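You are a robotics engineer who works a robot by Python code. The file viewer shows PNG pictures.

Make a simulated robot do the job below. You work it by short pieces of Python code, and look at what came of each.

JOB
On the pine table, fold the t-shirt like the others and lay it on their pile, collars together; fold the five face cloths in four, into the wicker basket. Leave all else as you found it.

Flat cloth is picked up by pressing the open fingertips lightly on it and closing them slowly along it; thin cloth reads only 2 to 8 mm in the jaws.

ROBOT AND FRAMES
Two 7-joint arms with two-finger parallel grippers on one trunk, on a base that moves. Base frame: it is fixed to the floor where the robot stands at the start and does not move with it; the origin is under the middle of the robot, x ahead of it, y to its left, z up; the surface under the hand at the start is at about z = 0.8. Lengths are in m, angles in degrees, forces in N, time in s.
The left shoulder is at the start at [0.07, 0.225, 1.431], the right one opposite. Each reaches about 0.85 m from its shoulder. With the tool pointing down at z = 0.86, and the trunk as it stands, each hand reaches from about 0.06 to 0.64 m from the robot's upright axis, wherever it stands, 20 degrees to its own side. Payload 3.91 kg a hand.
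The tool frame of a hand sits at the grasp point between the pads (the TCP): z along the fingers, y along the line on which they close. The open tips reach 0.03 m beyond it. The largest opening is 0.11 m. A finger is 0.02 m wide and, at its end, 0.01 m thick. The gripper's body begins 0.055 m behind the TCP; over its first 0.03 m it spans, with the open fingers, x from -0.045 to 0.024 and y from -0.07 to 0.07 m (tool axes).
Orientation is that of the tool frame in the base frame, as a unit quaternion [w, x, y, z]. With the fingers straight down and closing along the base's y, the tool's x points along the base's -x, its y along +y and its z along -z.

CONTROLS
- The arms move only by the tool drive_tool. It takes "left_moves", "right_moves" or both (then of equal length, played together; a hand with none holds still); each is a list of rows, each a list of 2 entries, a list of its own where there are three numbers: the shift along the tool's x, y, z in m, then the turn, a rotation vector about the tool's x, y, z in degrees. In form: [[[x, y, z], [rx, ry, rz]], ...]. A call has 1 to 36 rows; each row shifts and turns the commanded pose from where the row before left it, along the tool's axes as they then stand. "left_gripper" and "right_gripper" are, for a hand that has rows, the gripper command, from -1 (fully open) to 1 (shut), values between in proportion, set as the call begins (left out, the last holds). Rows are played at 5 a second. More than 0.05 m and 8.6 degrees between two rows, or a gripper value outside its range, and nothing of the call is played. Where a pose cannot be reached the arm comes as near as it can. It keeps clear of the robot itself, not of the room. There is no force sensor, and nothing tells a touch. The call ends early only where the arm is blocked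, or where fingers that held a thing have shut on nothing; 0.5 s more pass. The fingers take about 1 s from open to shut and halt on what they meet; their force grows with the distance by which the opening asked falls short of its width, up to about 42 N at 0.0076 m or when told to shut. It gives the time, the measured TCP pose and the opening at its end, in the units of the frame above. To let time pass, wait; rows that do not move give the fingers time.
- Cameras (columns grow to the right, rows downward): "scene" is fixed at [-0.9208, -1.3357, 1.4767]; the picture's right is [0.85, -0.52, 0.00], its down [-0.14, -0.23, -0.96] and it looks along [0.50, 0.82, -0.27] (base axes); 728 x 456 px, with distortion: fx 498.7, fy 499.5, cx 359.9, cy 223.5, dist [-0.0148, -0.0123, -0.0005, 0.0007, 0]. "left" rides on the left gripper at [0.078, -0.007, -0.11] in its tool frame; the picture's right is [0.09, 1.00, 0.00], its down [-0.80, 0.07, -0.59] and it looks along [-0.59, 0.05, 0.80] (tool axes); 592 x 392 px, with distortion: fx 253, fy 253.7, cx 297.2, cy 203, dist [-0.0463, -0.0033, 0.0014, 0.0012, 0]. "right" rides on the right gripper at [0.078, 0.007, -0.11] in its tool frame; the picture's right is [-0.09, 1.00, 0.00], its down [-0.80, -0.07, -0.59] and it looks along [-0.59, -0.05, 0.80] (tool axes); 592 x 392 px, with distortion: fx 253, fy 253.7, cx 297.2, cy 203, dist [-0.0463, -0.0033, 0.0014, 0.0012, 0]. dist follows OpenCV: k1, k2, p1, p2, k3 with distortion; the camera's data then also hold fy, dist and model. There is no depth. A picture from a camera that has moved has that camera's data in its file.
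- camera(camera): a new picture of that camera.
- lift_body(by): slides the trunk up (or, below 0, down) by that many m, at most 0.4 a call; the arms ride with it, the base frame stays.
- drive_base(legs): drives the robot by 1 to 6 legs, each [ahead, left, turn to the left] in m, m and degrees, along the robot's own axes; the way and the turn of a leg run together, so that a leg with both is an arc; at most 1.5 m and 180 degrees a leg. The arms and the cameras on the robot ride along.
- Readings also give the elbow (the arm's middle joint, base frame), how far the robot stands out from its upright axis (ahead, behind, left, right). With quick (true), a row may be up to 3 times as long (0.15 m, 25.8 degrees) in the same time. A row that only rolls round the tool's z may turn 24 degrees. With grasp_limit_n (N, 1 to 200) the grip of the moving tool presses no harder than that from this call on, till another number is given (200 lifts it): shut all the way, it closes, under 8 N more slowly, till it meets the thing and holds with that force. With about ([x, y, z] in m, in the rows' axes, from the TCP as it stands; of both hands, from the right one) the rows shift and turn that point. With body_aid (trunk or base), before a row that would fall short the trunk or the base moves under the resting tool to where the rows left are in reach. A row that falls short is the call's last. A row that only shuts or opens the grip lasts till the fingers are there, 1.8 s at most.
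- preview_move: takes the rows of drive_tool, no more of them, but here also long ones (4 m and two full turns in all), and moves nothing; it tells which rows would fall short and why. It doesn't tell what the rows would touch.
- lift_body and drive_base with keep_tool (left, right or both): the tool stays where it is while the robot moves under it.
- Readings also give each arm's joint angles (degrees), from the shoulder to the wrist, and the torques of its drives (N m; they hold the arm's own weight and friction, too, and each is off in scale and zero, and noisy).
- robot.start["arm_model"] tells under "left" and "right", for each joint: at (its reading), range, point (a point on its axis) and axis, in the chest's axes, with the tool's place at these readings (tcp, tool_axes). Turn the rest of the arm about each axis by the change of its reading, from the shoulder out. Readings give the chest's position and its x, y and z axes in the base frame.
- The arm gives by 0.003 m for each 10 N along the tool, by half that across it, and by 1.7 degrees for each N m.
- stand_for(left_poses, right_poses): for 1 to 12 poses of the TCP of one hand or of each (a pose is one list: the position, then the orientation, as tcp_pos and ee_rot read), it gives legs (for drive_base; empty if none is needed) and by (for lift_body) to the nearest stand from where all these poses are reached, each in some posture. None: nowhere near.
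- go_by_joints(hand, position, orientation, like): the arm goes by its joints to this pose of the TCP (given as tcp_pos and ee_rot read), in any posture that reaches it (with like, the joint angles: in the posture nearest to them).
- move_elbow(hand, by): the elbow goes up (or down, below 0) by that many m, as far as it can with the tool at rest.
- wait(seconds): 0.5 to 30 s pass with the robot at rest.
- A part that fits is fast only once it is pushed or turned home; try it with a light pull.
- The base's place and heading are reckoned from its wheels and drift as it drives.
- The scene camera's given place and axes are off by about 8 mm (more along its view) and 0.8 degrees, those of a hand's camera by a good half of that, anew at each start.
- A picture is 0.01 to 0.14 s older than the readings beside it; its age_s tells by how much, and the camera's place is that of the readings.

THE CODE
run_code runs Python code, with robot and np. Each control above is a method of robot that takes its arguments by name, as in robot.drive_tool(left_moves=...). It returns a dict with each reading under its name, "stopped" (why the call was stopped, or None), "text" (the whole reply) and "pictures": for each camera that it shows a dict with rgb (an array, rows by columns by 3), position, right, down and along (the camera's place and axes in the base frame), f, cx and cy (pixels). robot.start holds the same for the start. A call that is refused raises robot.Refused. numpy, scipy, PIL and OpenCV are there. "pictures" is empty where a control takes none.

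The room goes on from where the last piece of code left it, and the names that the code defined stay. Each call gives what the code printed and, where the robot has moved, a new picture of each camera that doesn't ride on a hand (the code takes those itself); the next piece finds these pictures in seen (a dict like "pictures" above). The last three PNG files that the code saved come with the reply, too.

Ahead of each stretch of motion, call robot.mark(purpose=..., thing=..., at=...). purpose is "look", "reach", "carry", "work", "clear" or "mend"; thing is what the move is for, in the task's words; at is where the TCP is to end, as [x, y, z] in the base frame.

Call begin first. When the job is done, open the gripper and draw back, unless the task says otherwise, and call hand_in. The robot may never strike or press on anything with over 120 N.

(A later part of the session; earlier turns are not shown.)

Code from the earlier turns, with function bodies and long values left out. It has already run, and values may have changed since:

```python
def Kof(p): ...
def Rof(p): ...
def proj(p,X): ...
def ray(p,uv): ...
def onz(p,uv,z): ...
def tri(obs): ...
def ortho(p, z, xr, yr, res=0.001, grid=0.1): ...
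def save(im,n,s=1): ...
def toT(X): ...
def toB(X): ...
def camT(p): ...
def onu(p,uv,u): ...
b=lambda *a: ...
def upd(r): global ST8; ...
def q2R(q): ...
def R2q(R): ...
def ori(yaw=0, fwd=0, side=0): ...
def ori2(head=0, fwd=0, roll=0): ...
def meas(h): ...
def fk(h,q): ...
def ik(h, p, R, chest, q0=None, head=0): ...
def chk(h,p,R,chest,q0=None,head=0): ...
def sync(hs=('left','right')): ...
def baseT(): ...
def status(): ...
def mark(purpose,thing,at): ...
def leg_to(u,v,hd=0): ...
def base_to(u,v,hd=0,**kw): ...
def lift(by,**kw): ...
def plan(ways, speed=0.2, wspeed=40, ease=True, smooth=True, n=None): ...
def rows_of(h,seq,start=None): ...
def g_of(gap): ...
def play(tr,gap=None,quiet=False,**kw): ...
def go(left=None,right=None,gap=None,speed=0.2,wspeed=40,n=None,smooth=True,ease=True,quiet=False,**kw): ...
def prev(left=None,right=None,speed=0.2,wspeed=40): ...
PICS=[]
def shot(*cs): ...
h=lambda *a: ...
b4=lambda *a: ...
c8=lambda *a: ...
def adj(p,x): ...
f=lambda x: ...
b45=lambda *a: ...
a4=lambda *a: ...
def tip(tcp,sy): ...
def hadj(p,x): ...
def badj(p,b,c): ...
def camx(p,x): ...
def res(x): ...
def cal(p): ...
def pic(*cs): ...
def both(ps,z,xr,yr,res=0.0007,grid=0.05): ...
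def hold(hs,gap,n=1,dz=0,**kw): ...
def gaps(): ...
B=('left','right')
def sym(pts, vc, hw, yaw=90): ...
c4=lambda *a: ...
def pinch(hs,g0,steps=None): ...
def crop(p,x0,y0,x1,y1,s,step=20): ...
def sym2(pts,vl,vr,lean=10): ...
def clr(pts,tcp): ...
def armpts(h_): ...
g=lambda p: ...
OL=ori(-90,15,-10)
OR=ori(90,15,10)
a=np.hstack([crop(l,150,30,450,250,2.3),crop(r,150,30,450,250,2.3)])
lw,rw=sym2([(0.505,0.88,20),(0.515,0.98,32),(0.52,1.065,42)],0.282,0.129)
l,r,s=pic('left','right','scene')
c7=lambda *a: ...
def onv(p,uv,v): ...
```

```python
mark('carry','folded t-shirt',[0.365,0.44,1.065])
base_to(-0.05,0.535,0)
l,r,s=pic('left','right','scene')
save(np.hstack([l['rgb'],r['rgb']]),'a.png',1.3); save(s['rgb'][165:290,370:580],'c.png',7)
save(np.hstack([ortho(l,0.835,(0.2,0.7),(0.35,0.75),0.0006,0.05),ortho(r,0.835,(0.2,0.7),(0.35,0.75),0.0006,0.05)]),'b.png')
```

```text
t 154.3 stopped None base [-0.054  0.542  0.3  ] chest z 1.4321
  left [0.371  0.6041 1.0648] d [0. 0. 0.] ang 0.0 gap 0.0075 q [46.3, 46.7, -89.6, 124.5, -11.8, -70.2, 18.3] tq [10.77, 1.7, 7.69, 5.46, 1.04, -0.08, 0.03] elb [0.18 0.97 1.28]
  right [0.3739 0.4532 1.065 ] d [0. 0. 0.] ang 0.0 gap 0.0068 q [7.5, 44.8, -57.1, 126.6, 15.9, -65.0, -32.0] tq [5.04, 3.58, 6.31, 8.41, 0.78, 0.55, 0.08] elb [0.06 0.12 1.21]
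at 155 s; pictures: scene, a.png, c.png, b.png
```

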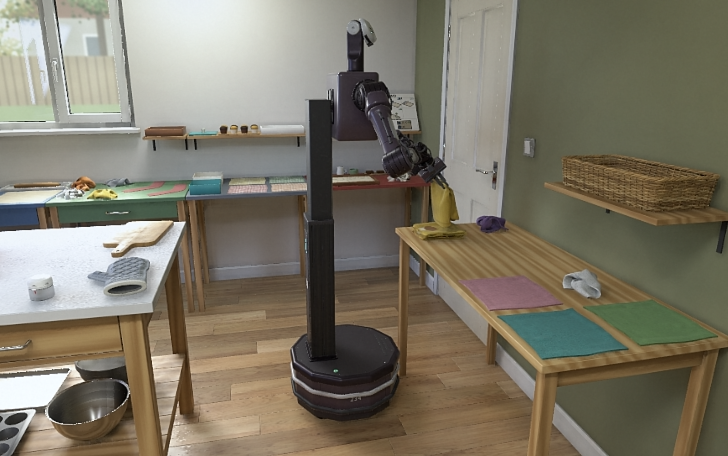

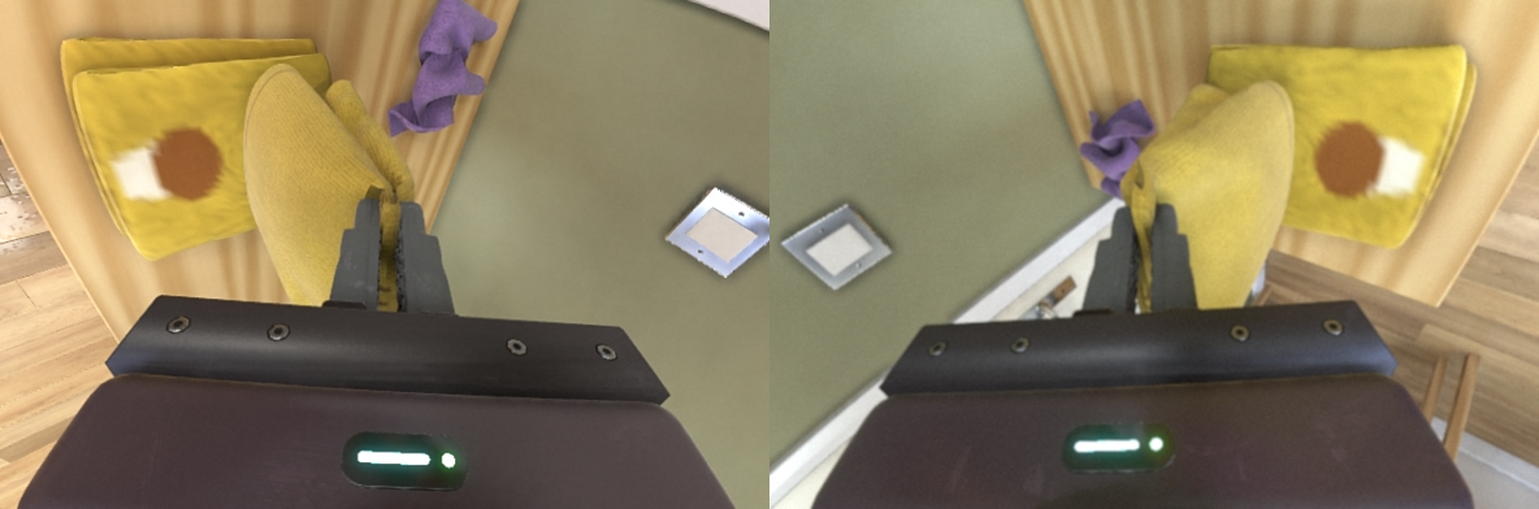

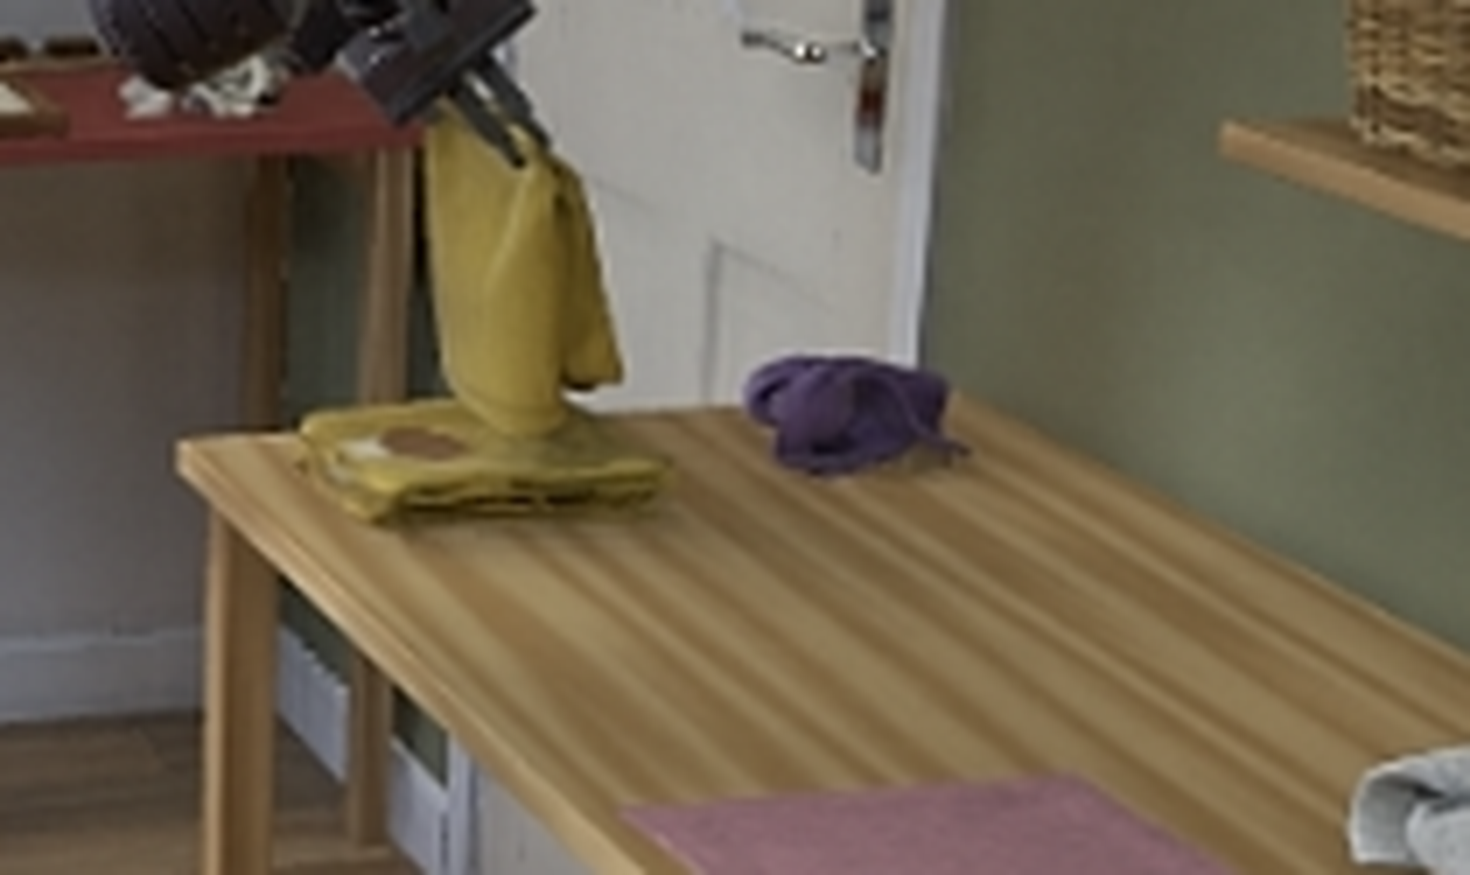

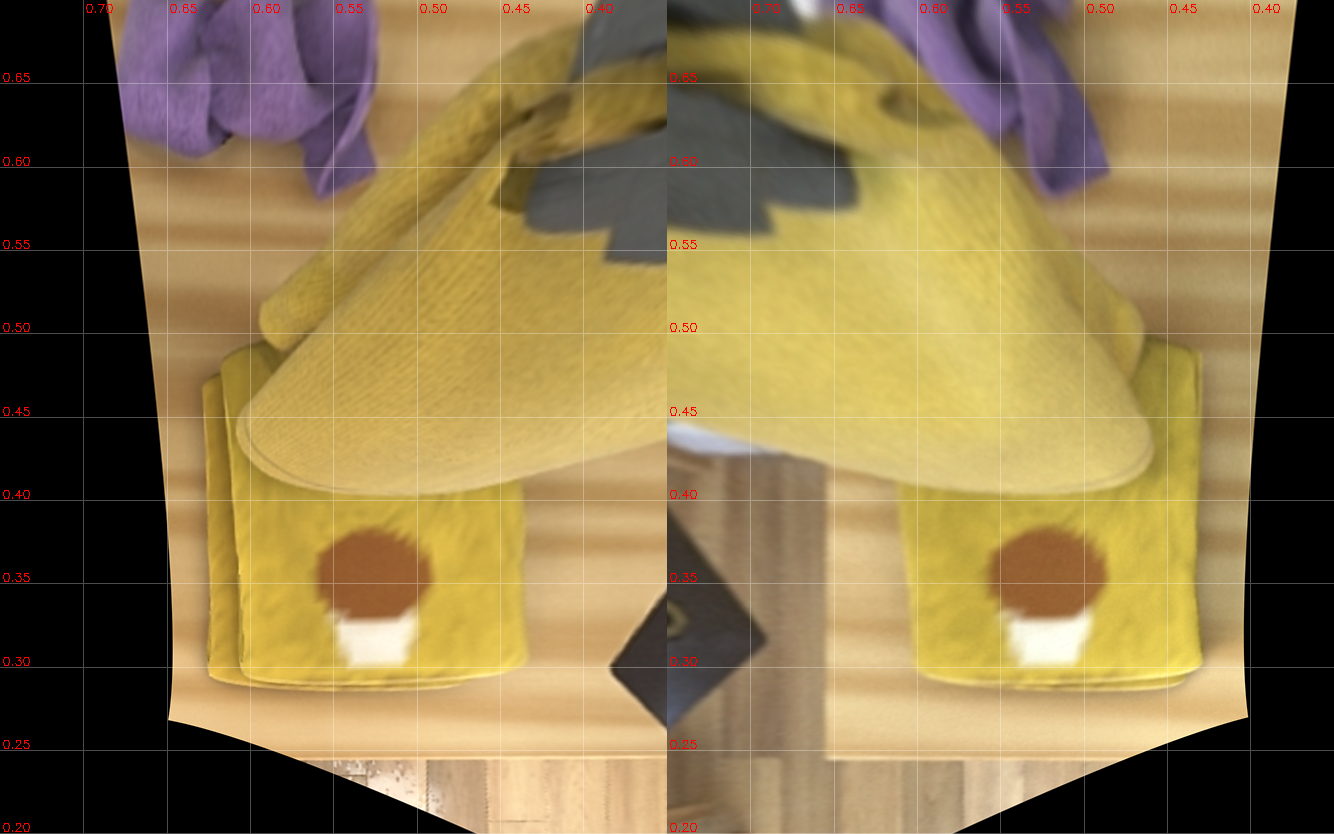

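```python
lw,rw=sym2([(0.455,1.066,45),(0.452,1.04,47),(0.41,1.005,49),(0.355,0.955,50),(0.315,0.905,50)],0.6055,0.4505)
prev(lw,rw)
mark('carry','folded t-shirt',[0.297,0.45,0.872])
go(lw,rw,speed=0.1)
l,r,s=pic('left','right','scene')
save(np.hstack([l['rgb'],r['rgb']]),'a.png',1.3); save(s['rgb'][185:260,380:520],'c.png',10)
save(np.hstack([ortho(l,0.84,(0.2,0.7),(0.35,0.75),0.0006,0.05),ortho(r,0.84,(0.2,0.7),(0.35,0.75),0.0006,0.05)]),'b.png')
```

```text
8 rows; every row is in reach
t 159.6 stopped None base [-0.054  0.542  0.3  ] chest z 1.4323
  left [0.3146 0.6044 0.9048] d [-0.4 -1.1 -0.2] ang 0.2 gap 0.0073 q [39.4, 28.2, -125.4, 95.0, 60.3, -56.1, -16.5] tq [9.34, 1.92, 4.56, 5.11, 1.37, 0.05, 0.04] elb [0.18 0.89 1.22]
  right [0.3145 0.4505 0.9043] d [-0.5  0.  -0.7] ang 0.2 gap 0.0068 q [1.3, 35.9, -77.0, 99.1, 49.1, -33.8, -43.5] tq [3.41, 2.26, 3.58, 8.14, 1.21, 0.48, -0.03] elb [0.04 0.16 1.18]
at 160 s; pictures: scene, a.png, c.png, b.png
```

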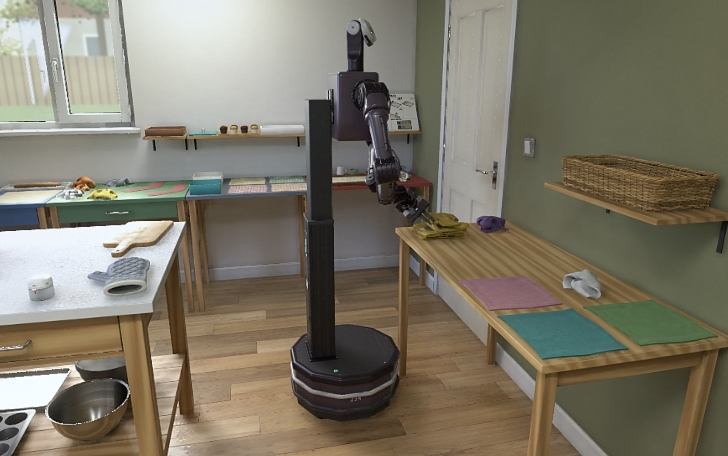

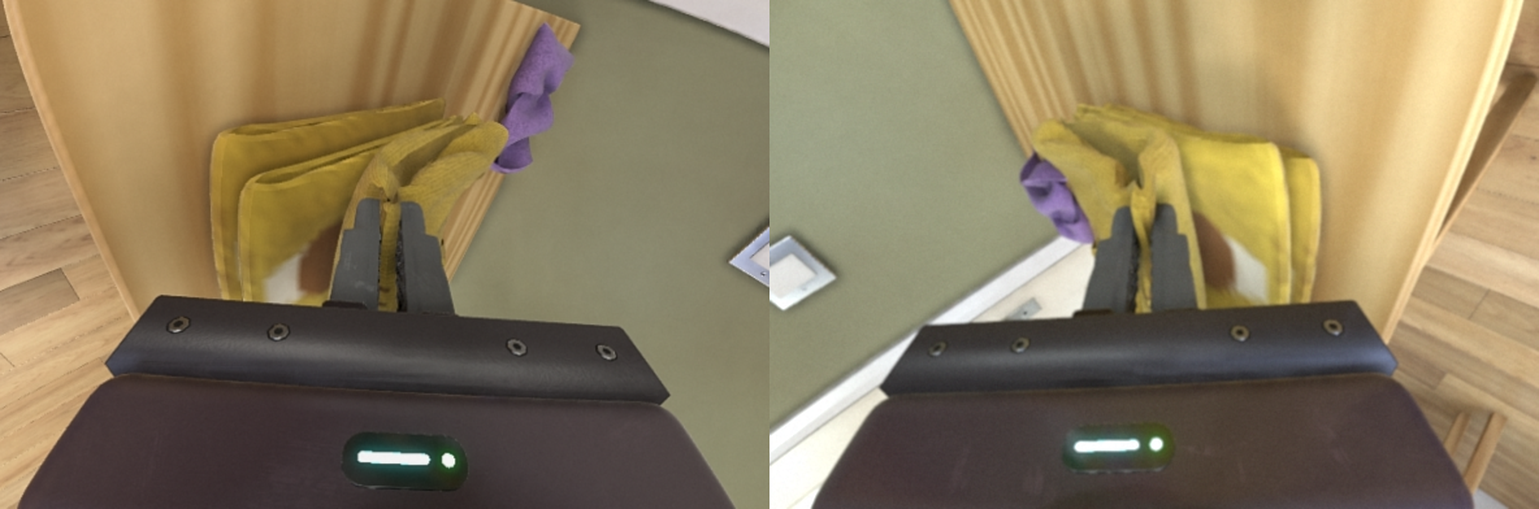

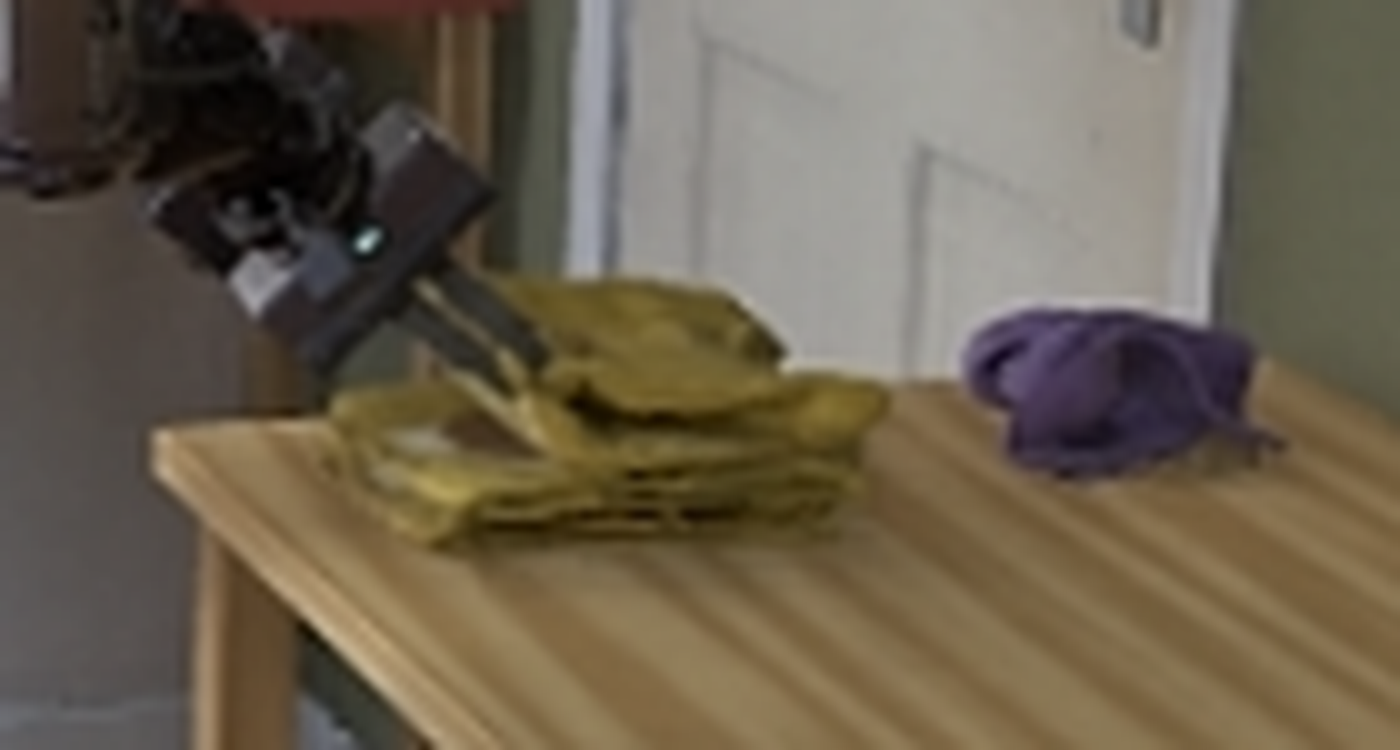

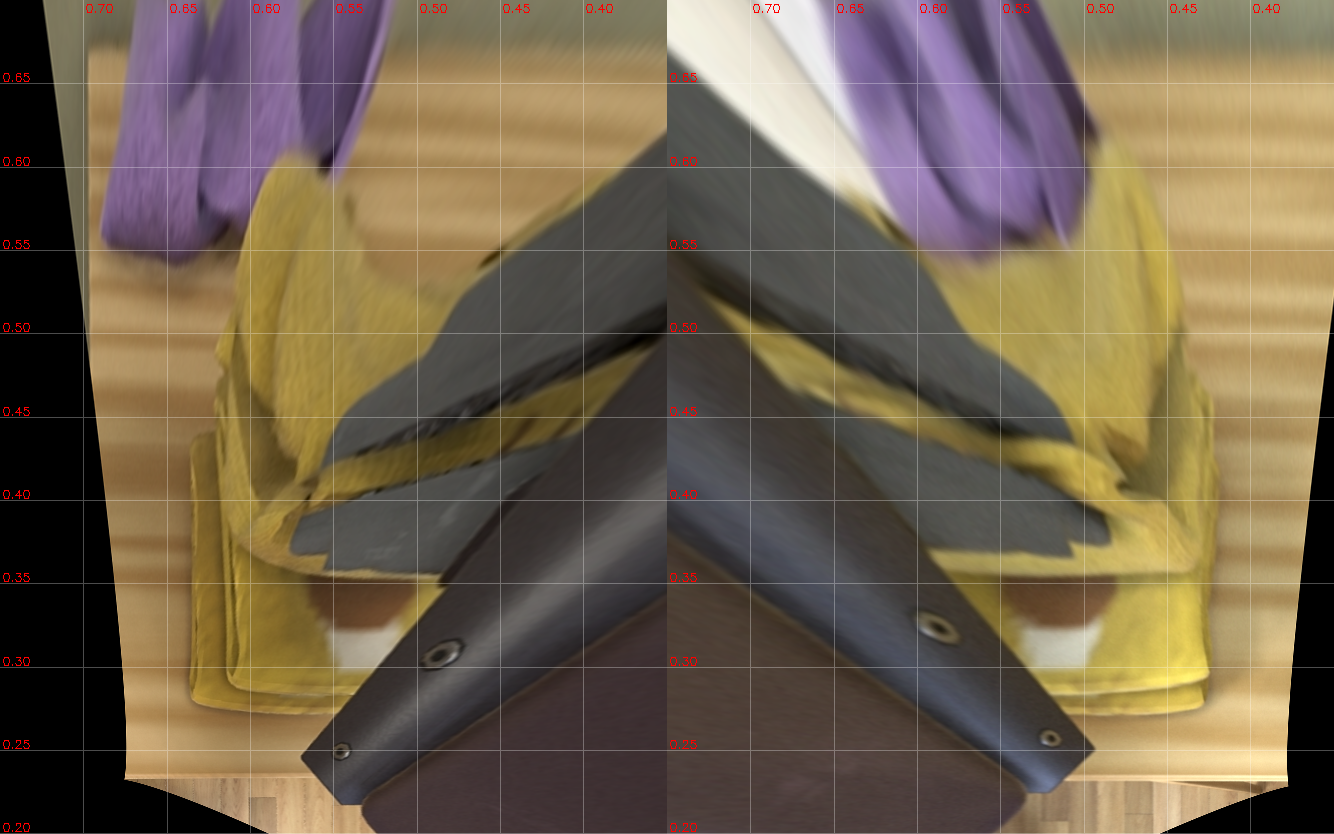

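```python
lw,rw=sym2([(0.303,0.885,52),(0.297,0.872,53)],0.6065,0.4495)
go(lw,rw,speed=0.06,quiet=True)
mark('clear','folded t-shirt',[0.30,0.44,0.98])
hold(B,0.03,dz=0.003)
lw,rw=sym2([(0.275,0.883,53),(0.25,0.905,48)],0.6065,0.4495)
lw+=[([0.27,0.62,0.96],ori(-90,25,-8)),([0.36,0.63,1.0],ori(-90,5,-5))]
rw+=[([0.27,0.44,0.96],ori(90,25,8)),([0.36,0.43,1.0],ori(90,5,5))]
prev(lw,rw)
go(lw,rw,speed=0.1)
l,r,s=pic('left','right','scene')
save(np.hstack([l['rgb'],r['rgb']]),'a.png',1.3); save(s['rgb'][185:260,380:520],'c.png',10)
save(np.hstack([ortho(l,0.85,(0.2,0.7),(0.35,0.75),0.0006,0.05),ortho(r,0.85,(0.2,0.7),(0.35,0.75),0.0006,0.05)]),'b.png')
```

```text
8 rows; every row is in reach
t 167.1 stopped None base [-0.054  0.542  0.3  ] chest z 1.4314
  left [0.3613 0.6294 0.999 ] d [ 1.3 -0.6 -1. ] ang 0.2 gap 0.0304 q [44.6, 32.3, -66.3, 99.7, -83.7, -38.8, 54.5] tq [14.54, 0.59, 7.31, 4.48, 0.29, -0.05, 0.0] elb [0.21 0.91 1.25]
  right [0.3614 0.4297 0.9991] d [ 1.4 -0.3 -0.9] ang 0.2 gap 0.0297 q [-9.3, -3.8, -10.3, 110.5, -13.5, -96.2, -66.5] tq [4.6, -4.0, -1.23, 10.43, -0.04, 0.21, 0.1] elb [-0.01  0.34  1.13]
at 167 s; pictures: scene, a.png, c.png, b.png
```

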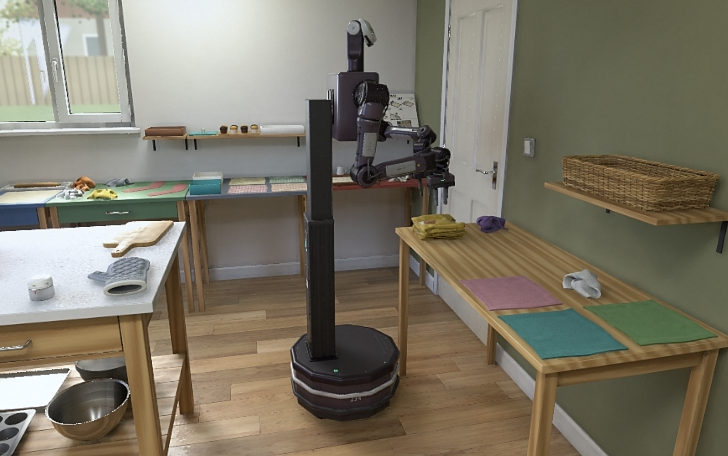

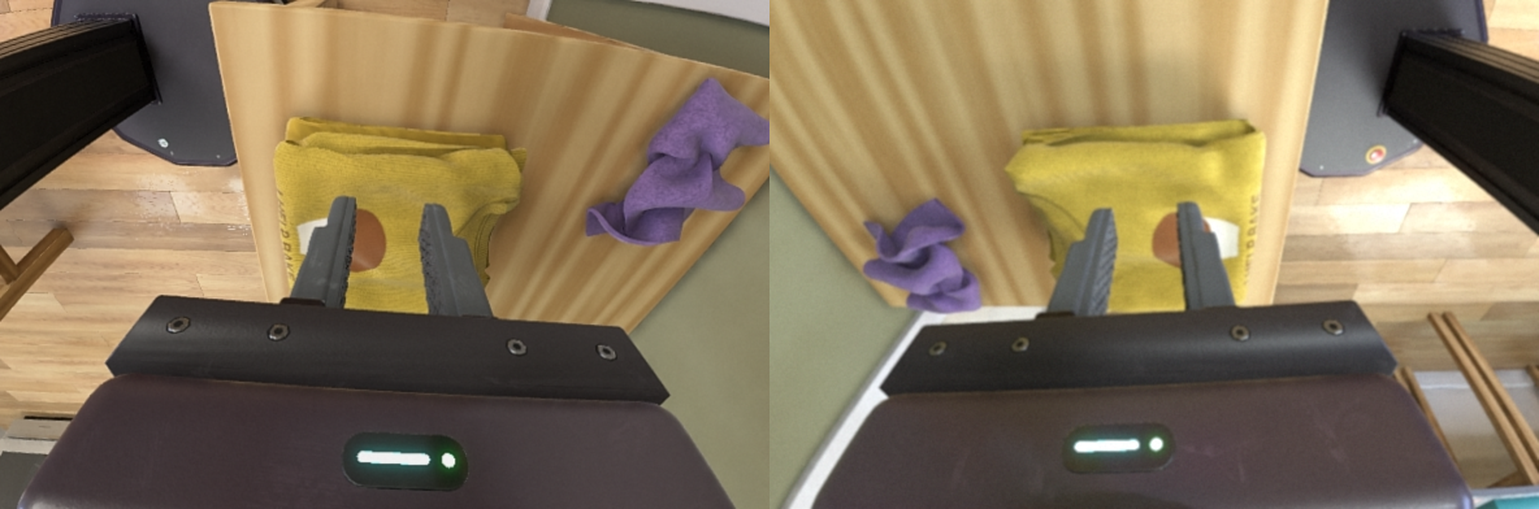

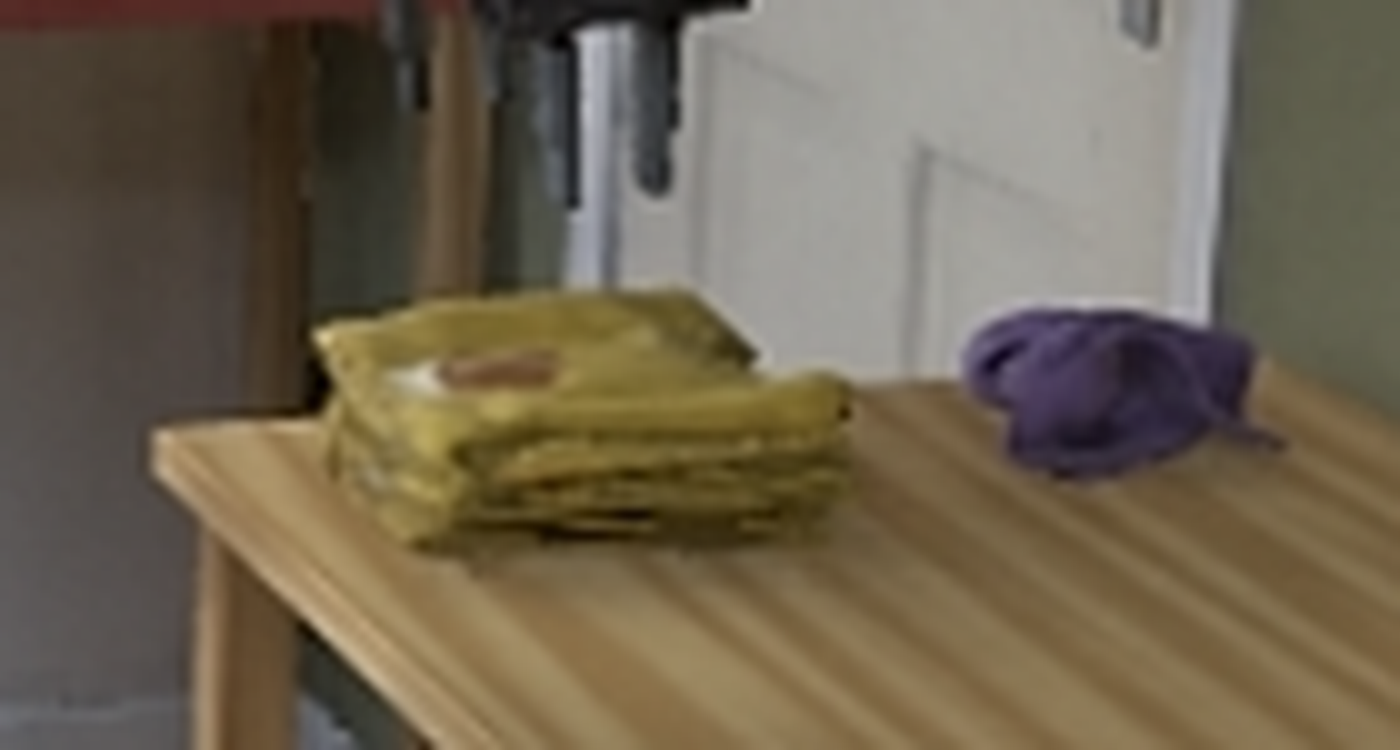

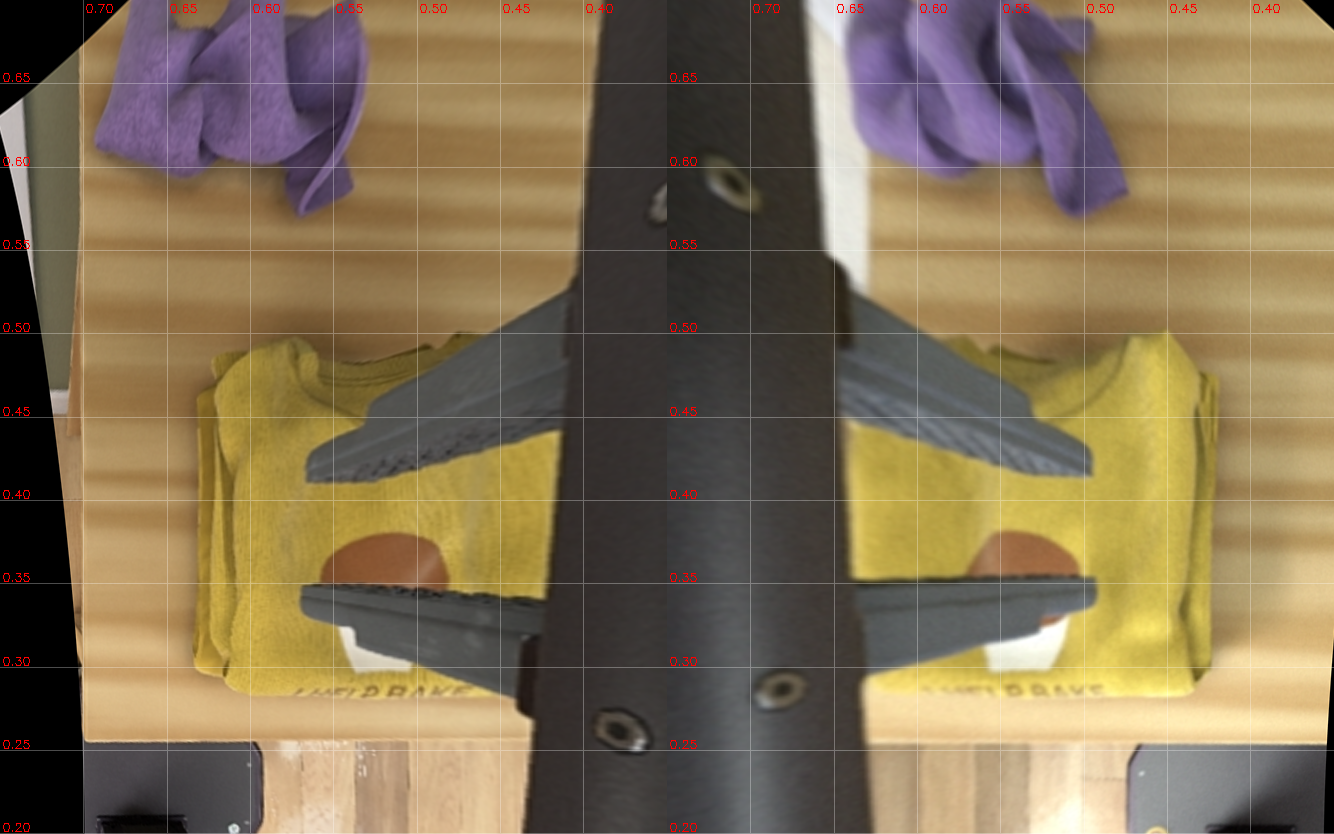

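```python
lP,rP,sP=l,r,s
save(np.hstack([crop(l,442,50,592,200,5),crop(r,50,130,200,280,5)]),'a.png')
pl=[cal(p) for p in PICS if p['cam']=='left' and abs(p['t']-154.3)<0.2][0]; pr=[cal(p) for p in PICS if p['cam']=='right' and abs(p['t']-154.3)<0.2][0]
save(np.hstack([crop(pl,280,0,400,120,6),crop(pr,210,55,330,175,6)]),'b.png')
```

```text
at 167 s; pictures: a.png, b.png
```

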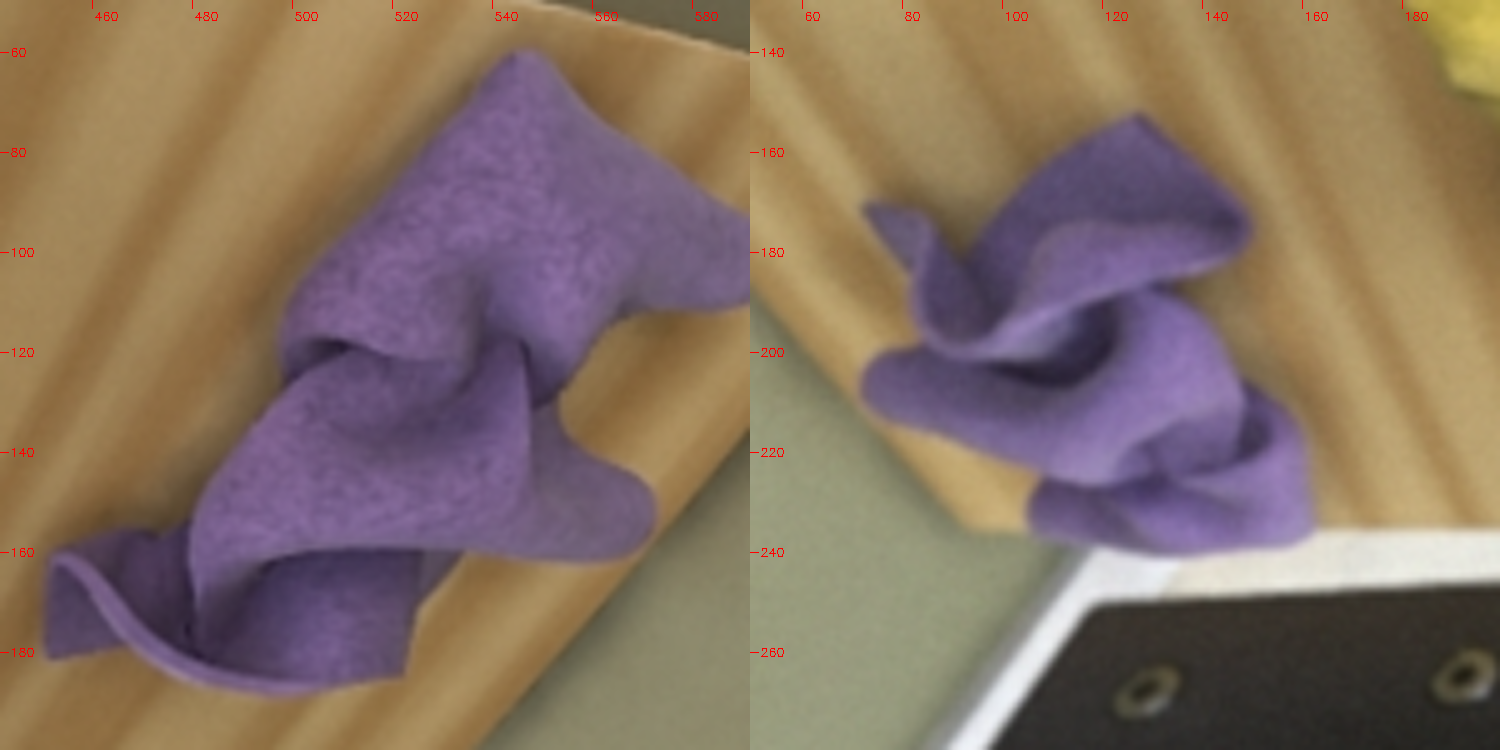

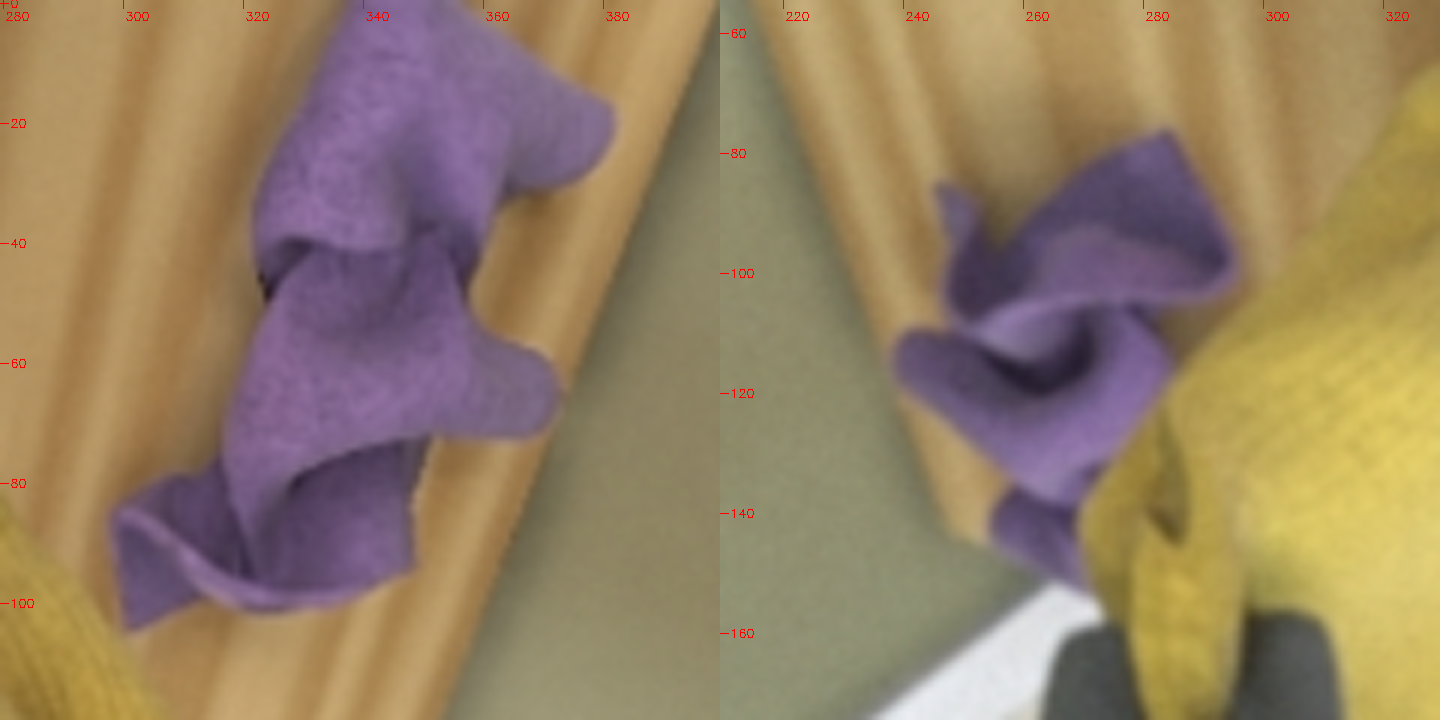

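```python
print('A',tri([(l,(451,181)),(r,(127,153)),(pl,(301,104.5)),(pr,(284,76))]))
print('B',tri([(r,(72,171)),(pr,(245.5,85)),(s,(508,229))]))
print('B2',tri([(r,(72,171)),(l,(522,184))]),tri([(r,(72,171)),(pl,(348.5,94))]))
print('bend',tri([(l,(453,161)),(r,(149,175)),(pl,(299,85)),(pr,(295.5,98))]))
print('rimtop',tri([(l,(500,188)),(r,(95,200))]))
print('lobe',tri([(l,(572,152)),(r,(72,207)),(pl,(372,66)),(pr,(238,114))]))
print('left near',tri([(l,(546,60)),(r,(162,236))]))
save(np.hstack([ortho(l,0.81,(0.55,0.85),(0.42,0.75),0.0005,0.05),ortho(r,0.81,(0.55,0.85),(0.42,0.75),0.0005,0.05)]),'b.png')
```

```text
A (array([0.6383, 0.502 , 0.7966]), [array([ 0.2, -0.5]), array([-0.6, -0.4]), array([-0. ,  0.6]), array([0.3, 0.6])])
B (array([0.7493, 0.5223, 0.8053]), [array([-0.3, -0.2]), array([0.1, 0.2]), array([-0.,  0.])])
B2 (array([0.742 , 0.5185, 0.8164]), [array([-3. ,  1.6]), array([-3.1, -1.5])]) (array([0.7501, 0.5223, 0.8106]), [array([-3. ,  1.7]), array([-2.3, -0.6])])
bend (array([0.6193, 0.5408, 0.799 ]), [array([ 0.3, -0.7]), array([-0.5, -1. ]), array([-0.1,  0.9]), array([0.1, 1.2])])
rimtop (array([0.6631, 0.5365, 0.8614]), [array([3.5, 1.9]), array([ 3.4, -1.7])])
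lobe (array([0.7831, 0.5832, 0.8248]), [array([-0.1,  0.5]), array([-1.4,  0. ]), array([-0.2, -0.4]), array([0.7, 0.4])])
left near (array([0.668 , 0.6884, 0.7997]), [array([-0.8, -0.2]), array([-0.4,  0.3])])
at 167 s; pictures: b.png
```

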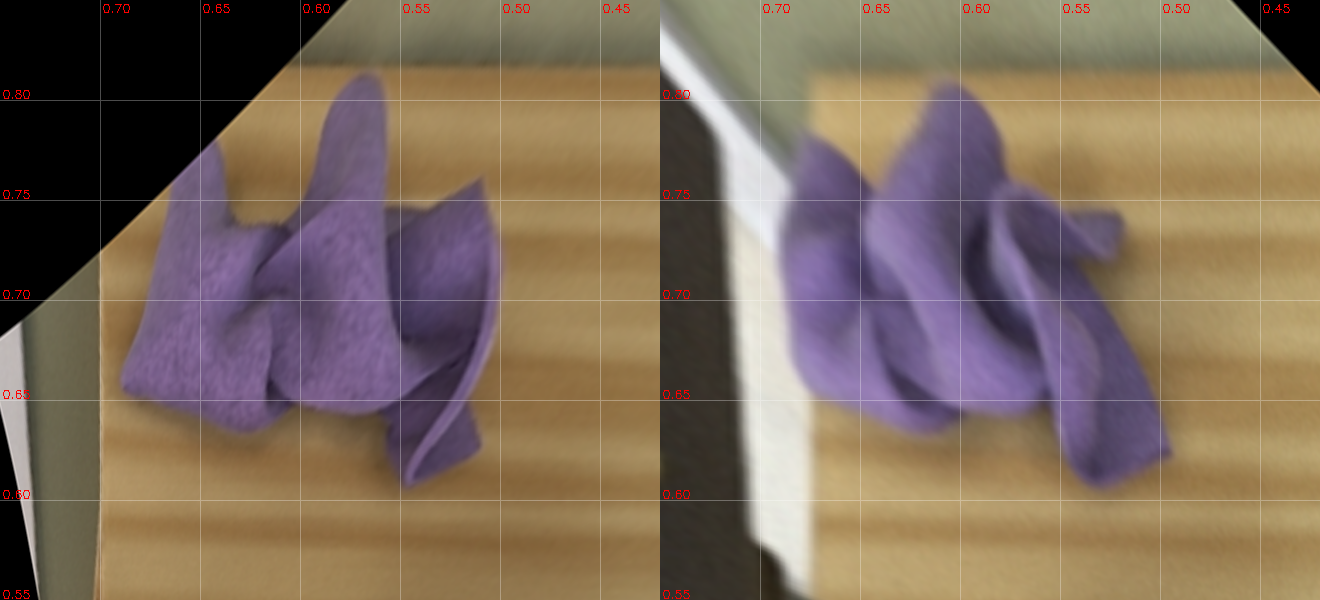

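```python
mark('reach','purple face cloth',[0.62,0.50,0.90])
base_to(0.10,0.235,0)
print(armpts('left')[0][3])
lw=[([0.57,0.42,0.96],ori(-45,10,0)),([0.615,0.50,0.905],ori2(0,12))]
prev(lw)
go(left=lw,gap=0.026,speed=0.16)
l,r,s=pic('left','right','scene')
save(crop(l,150,30,500,260,4),'a.png'); save(ortho(l,0.803,(0.52,0.80),(0.40,0.75),0.0004,0.05),'b.png')
```

```text
t 169.9 stopped None base [0.097 0.232 0.7  ] chest z 1.4313
  left [0.5078 0.3237 0.9989] d [0. 0. 0.] ang 0.0 gap 0.0304 q [44.6, 32.2, -66.3, 99.6, -83.7, -38.8, 54.5] tq [14.09, 1.55, 7.44, 5.08, 0.14, -0.08, 0.05] elb [0.35 0.61 1.25]
  right [0.5089 0.1236 0.9987] d [0. 0. 0.] ang 0.0 gap 0.0297 q [-9.3, -3.8, -10.2, 110.5, -13.5, -96.1, -66.6] tq [4.36, -4.23, -1.07, 9.9, -0.11, 0.14, 0.05] elb [0.14 0.03 1.13]
[0.3558 0.6056 1.2493]
13 rows; every row is in reach
t 173.0 stopped None base [0.097 0.232 0.7  ] chest z 1.4315
  left [0.6143 0.5011 0.9052] d [-0.7  1.1  0.2] ang 0.1 gap 0.0264 q [36.8, 41.0, -57.8, 73.6, -55.3, -35.3, 96.3] tq [15.07, 5.26, 7.62, 4.69, 0.35, 0.09, 0.04] elb [0.31 0.65 1.25]
  right [0.5083 0.125  0.999 ] d [-0.7  1.4  0.3] ang 0.2 gap 0.0297 q [-9.4, -3.8, -10.2, 110.5, -13.5, -96.1, -66.6] tq [4.83, -3.65, -0.82, 9.97, -0.09, 0.18, 0.06] elb [0.14 0.03 1.13]
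at 173 s; pictures: scene, a.png, b.png
```

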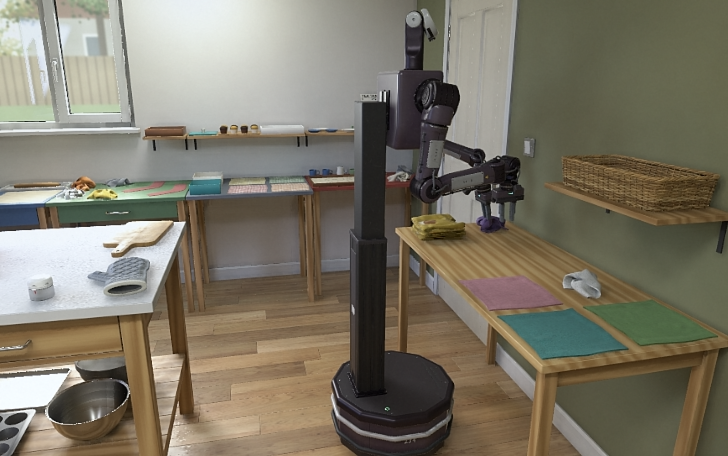

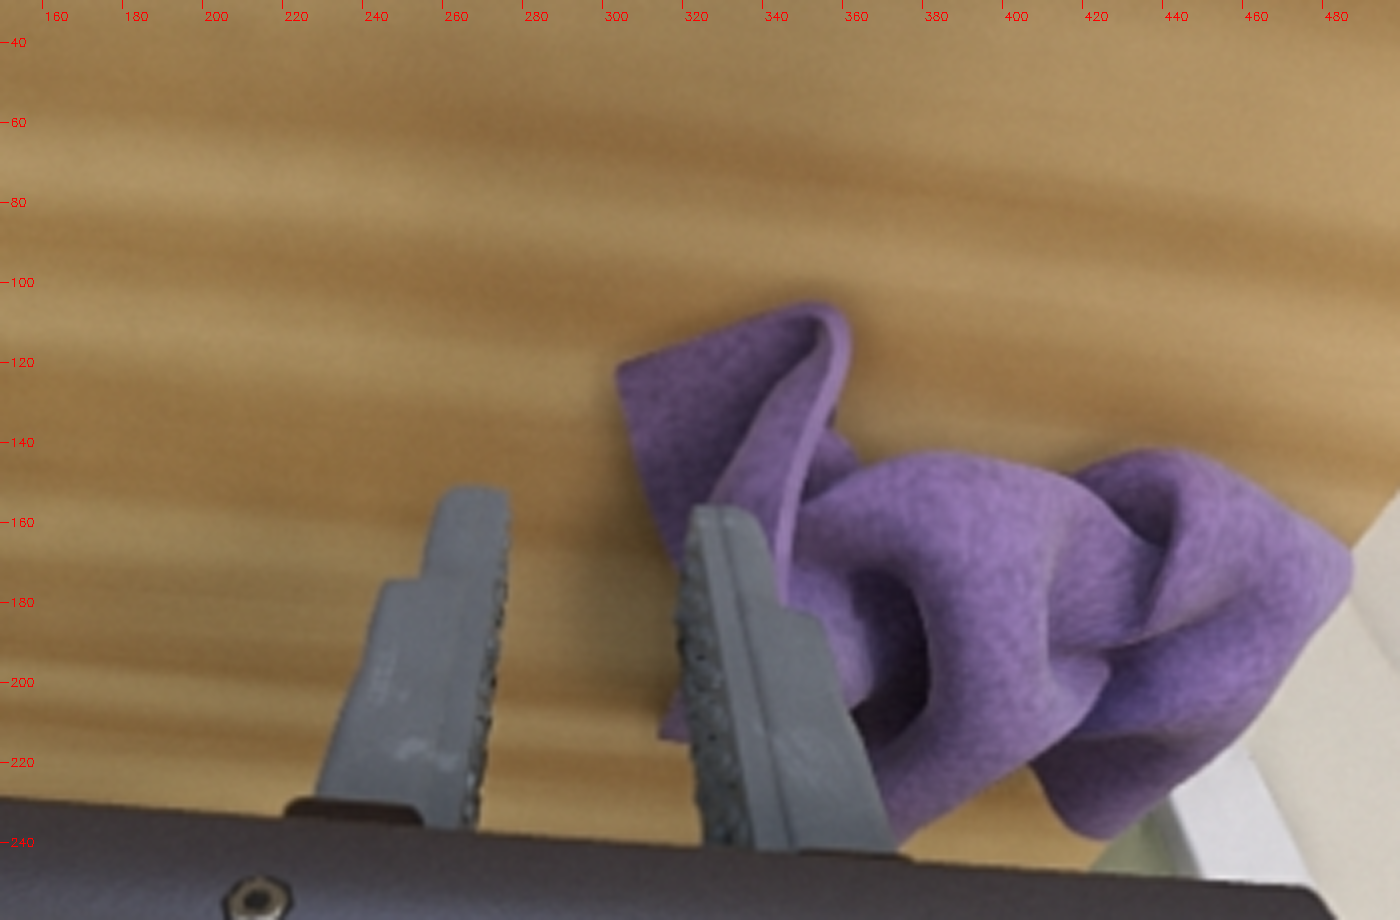

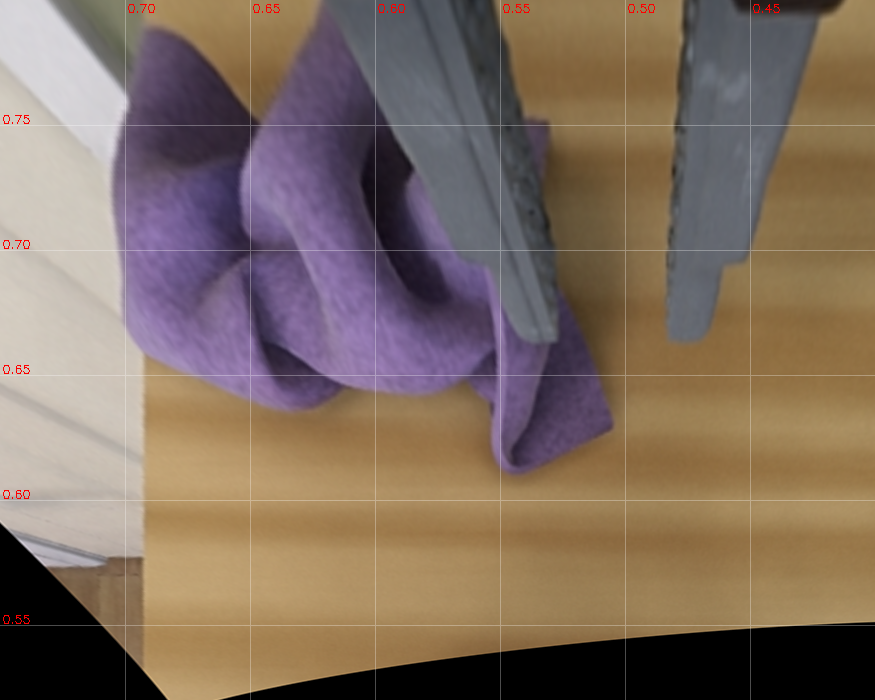

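```python
def tipgoal(p,R,z=None,gap=0.0):
    # TCP pose that puts the middle of the tips over p (u,v) with the lowest tip edge at height z
    low=min((R@np.array([sx*0.01,sy*(gap/2+0.01),0.03]))[2] for sx in(-1,1) for sy in(-1,1))
    t=R@np.array([0,0,0.03]); return np.array([p[0]-t[0],p[1]-t[1],z-low])
Rg=ori2(-22,8); pg=tipgoal([0.633,0.5145],Rg,0.7995); print(pg)
mark('reach','purple face cloth',pg)
go(left=[(pg+[0,-0.004,0.035],Rg),(pg,Rg)],speed=0.08)
l=pic('left'); a=crop(l,200,80,420,250,3.3)
hold(['left'],0.015); hold(['left'],0.0); print(gaps())
l=pic('left'); save(np.hstack([a,crop(l,200,80,420,250,3.3)]),'a.png')
```

```text
[0.6291 0.5161 0.8306]
t 174.7 stopped None base [0.097 0.232 0.7  ] chest z 1.4318
  left [0.6298 0.5162 0.8373] d [0.6 0.1 6.7] ang 0.6 gap 0.0262 q [42.5, 30.6, -66.2, 46.8, -49.1, -21.6, 64.1] tq [10.51, 4.12, 3.44, 1.22, 0.63, 0.07, -0.02] elb [0.35 0.6  1.24]
  right [0.5069 0.1237 0.9991] d [-2.1  0.1  0.4] ang 0.2 gap 0.0297 q [-9.2, -3.8, -10.2, 110.2, -13.5, -96.0, -66.6] tq [5.52, -4.4, -0.42, 9.6, -0.04, 0.1, -0.01] elb [0.14 0.03 1.13]
(0.0, 0.0297)
at 177 s; pictures: scene, a.png
```

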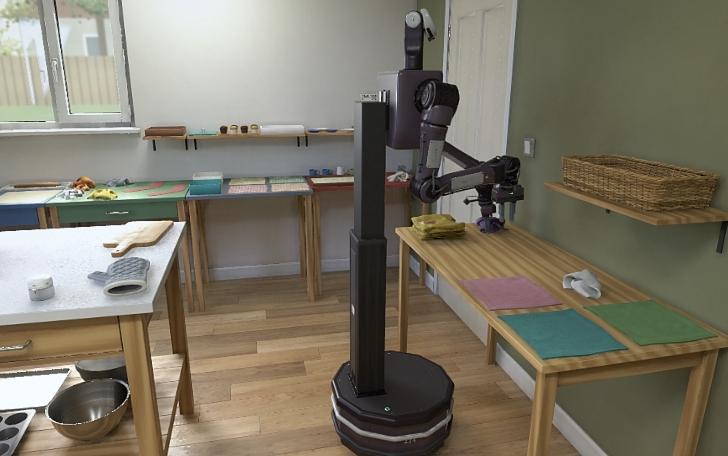

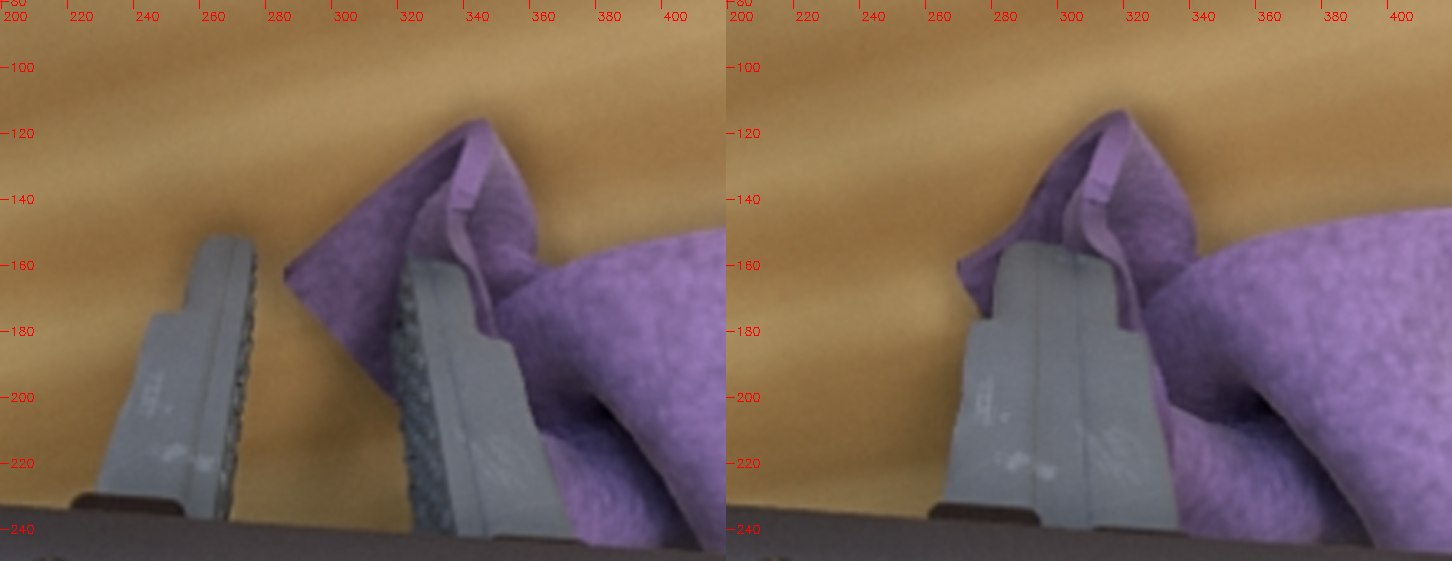

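```python
mark('mend','purple face cloth',pg+[0,-0.015,0.04])
go(left=[(pg+[0,-0.002,0.025],Rg),(pg+[-0.005,-0.02,0.042],Rg)],speed=0.08,quiet=True)
l=pic('left')
save(np.hstack([crop(l,200,60,450,250,3.3),ortho(l,0.803,(0.56,0.56+0.627*0.3),(0.45,0.65),0.0003,0.02)[:627]]),'a.png')
```

```text
at 179 s; pictures: scene, a.png
```

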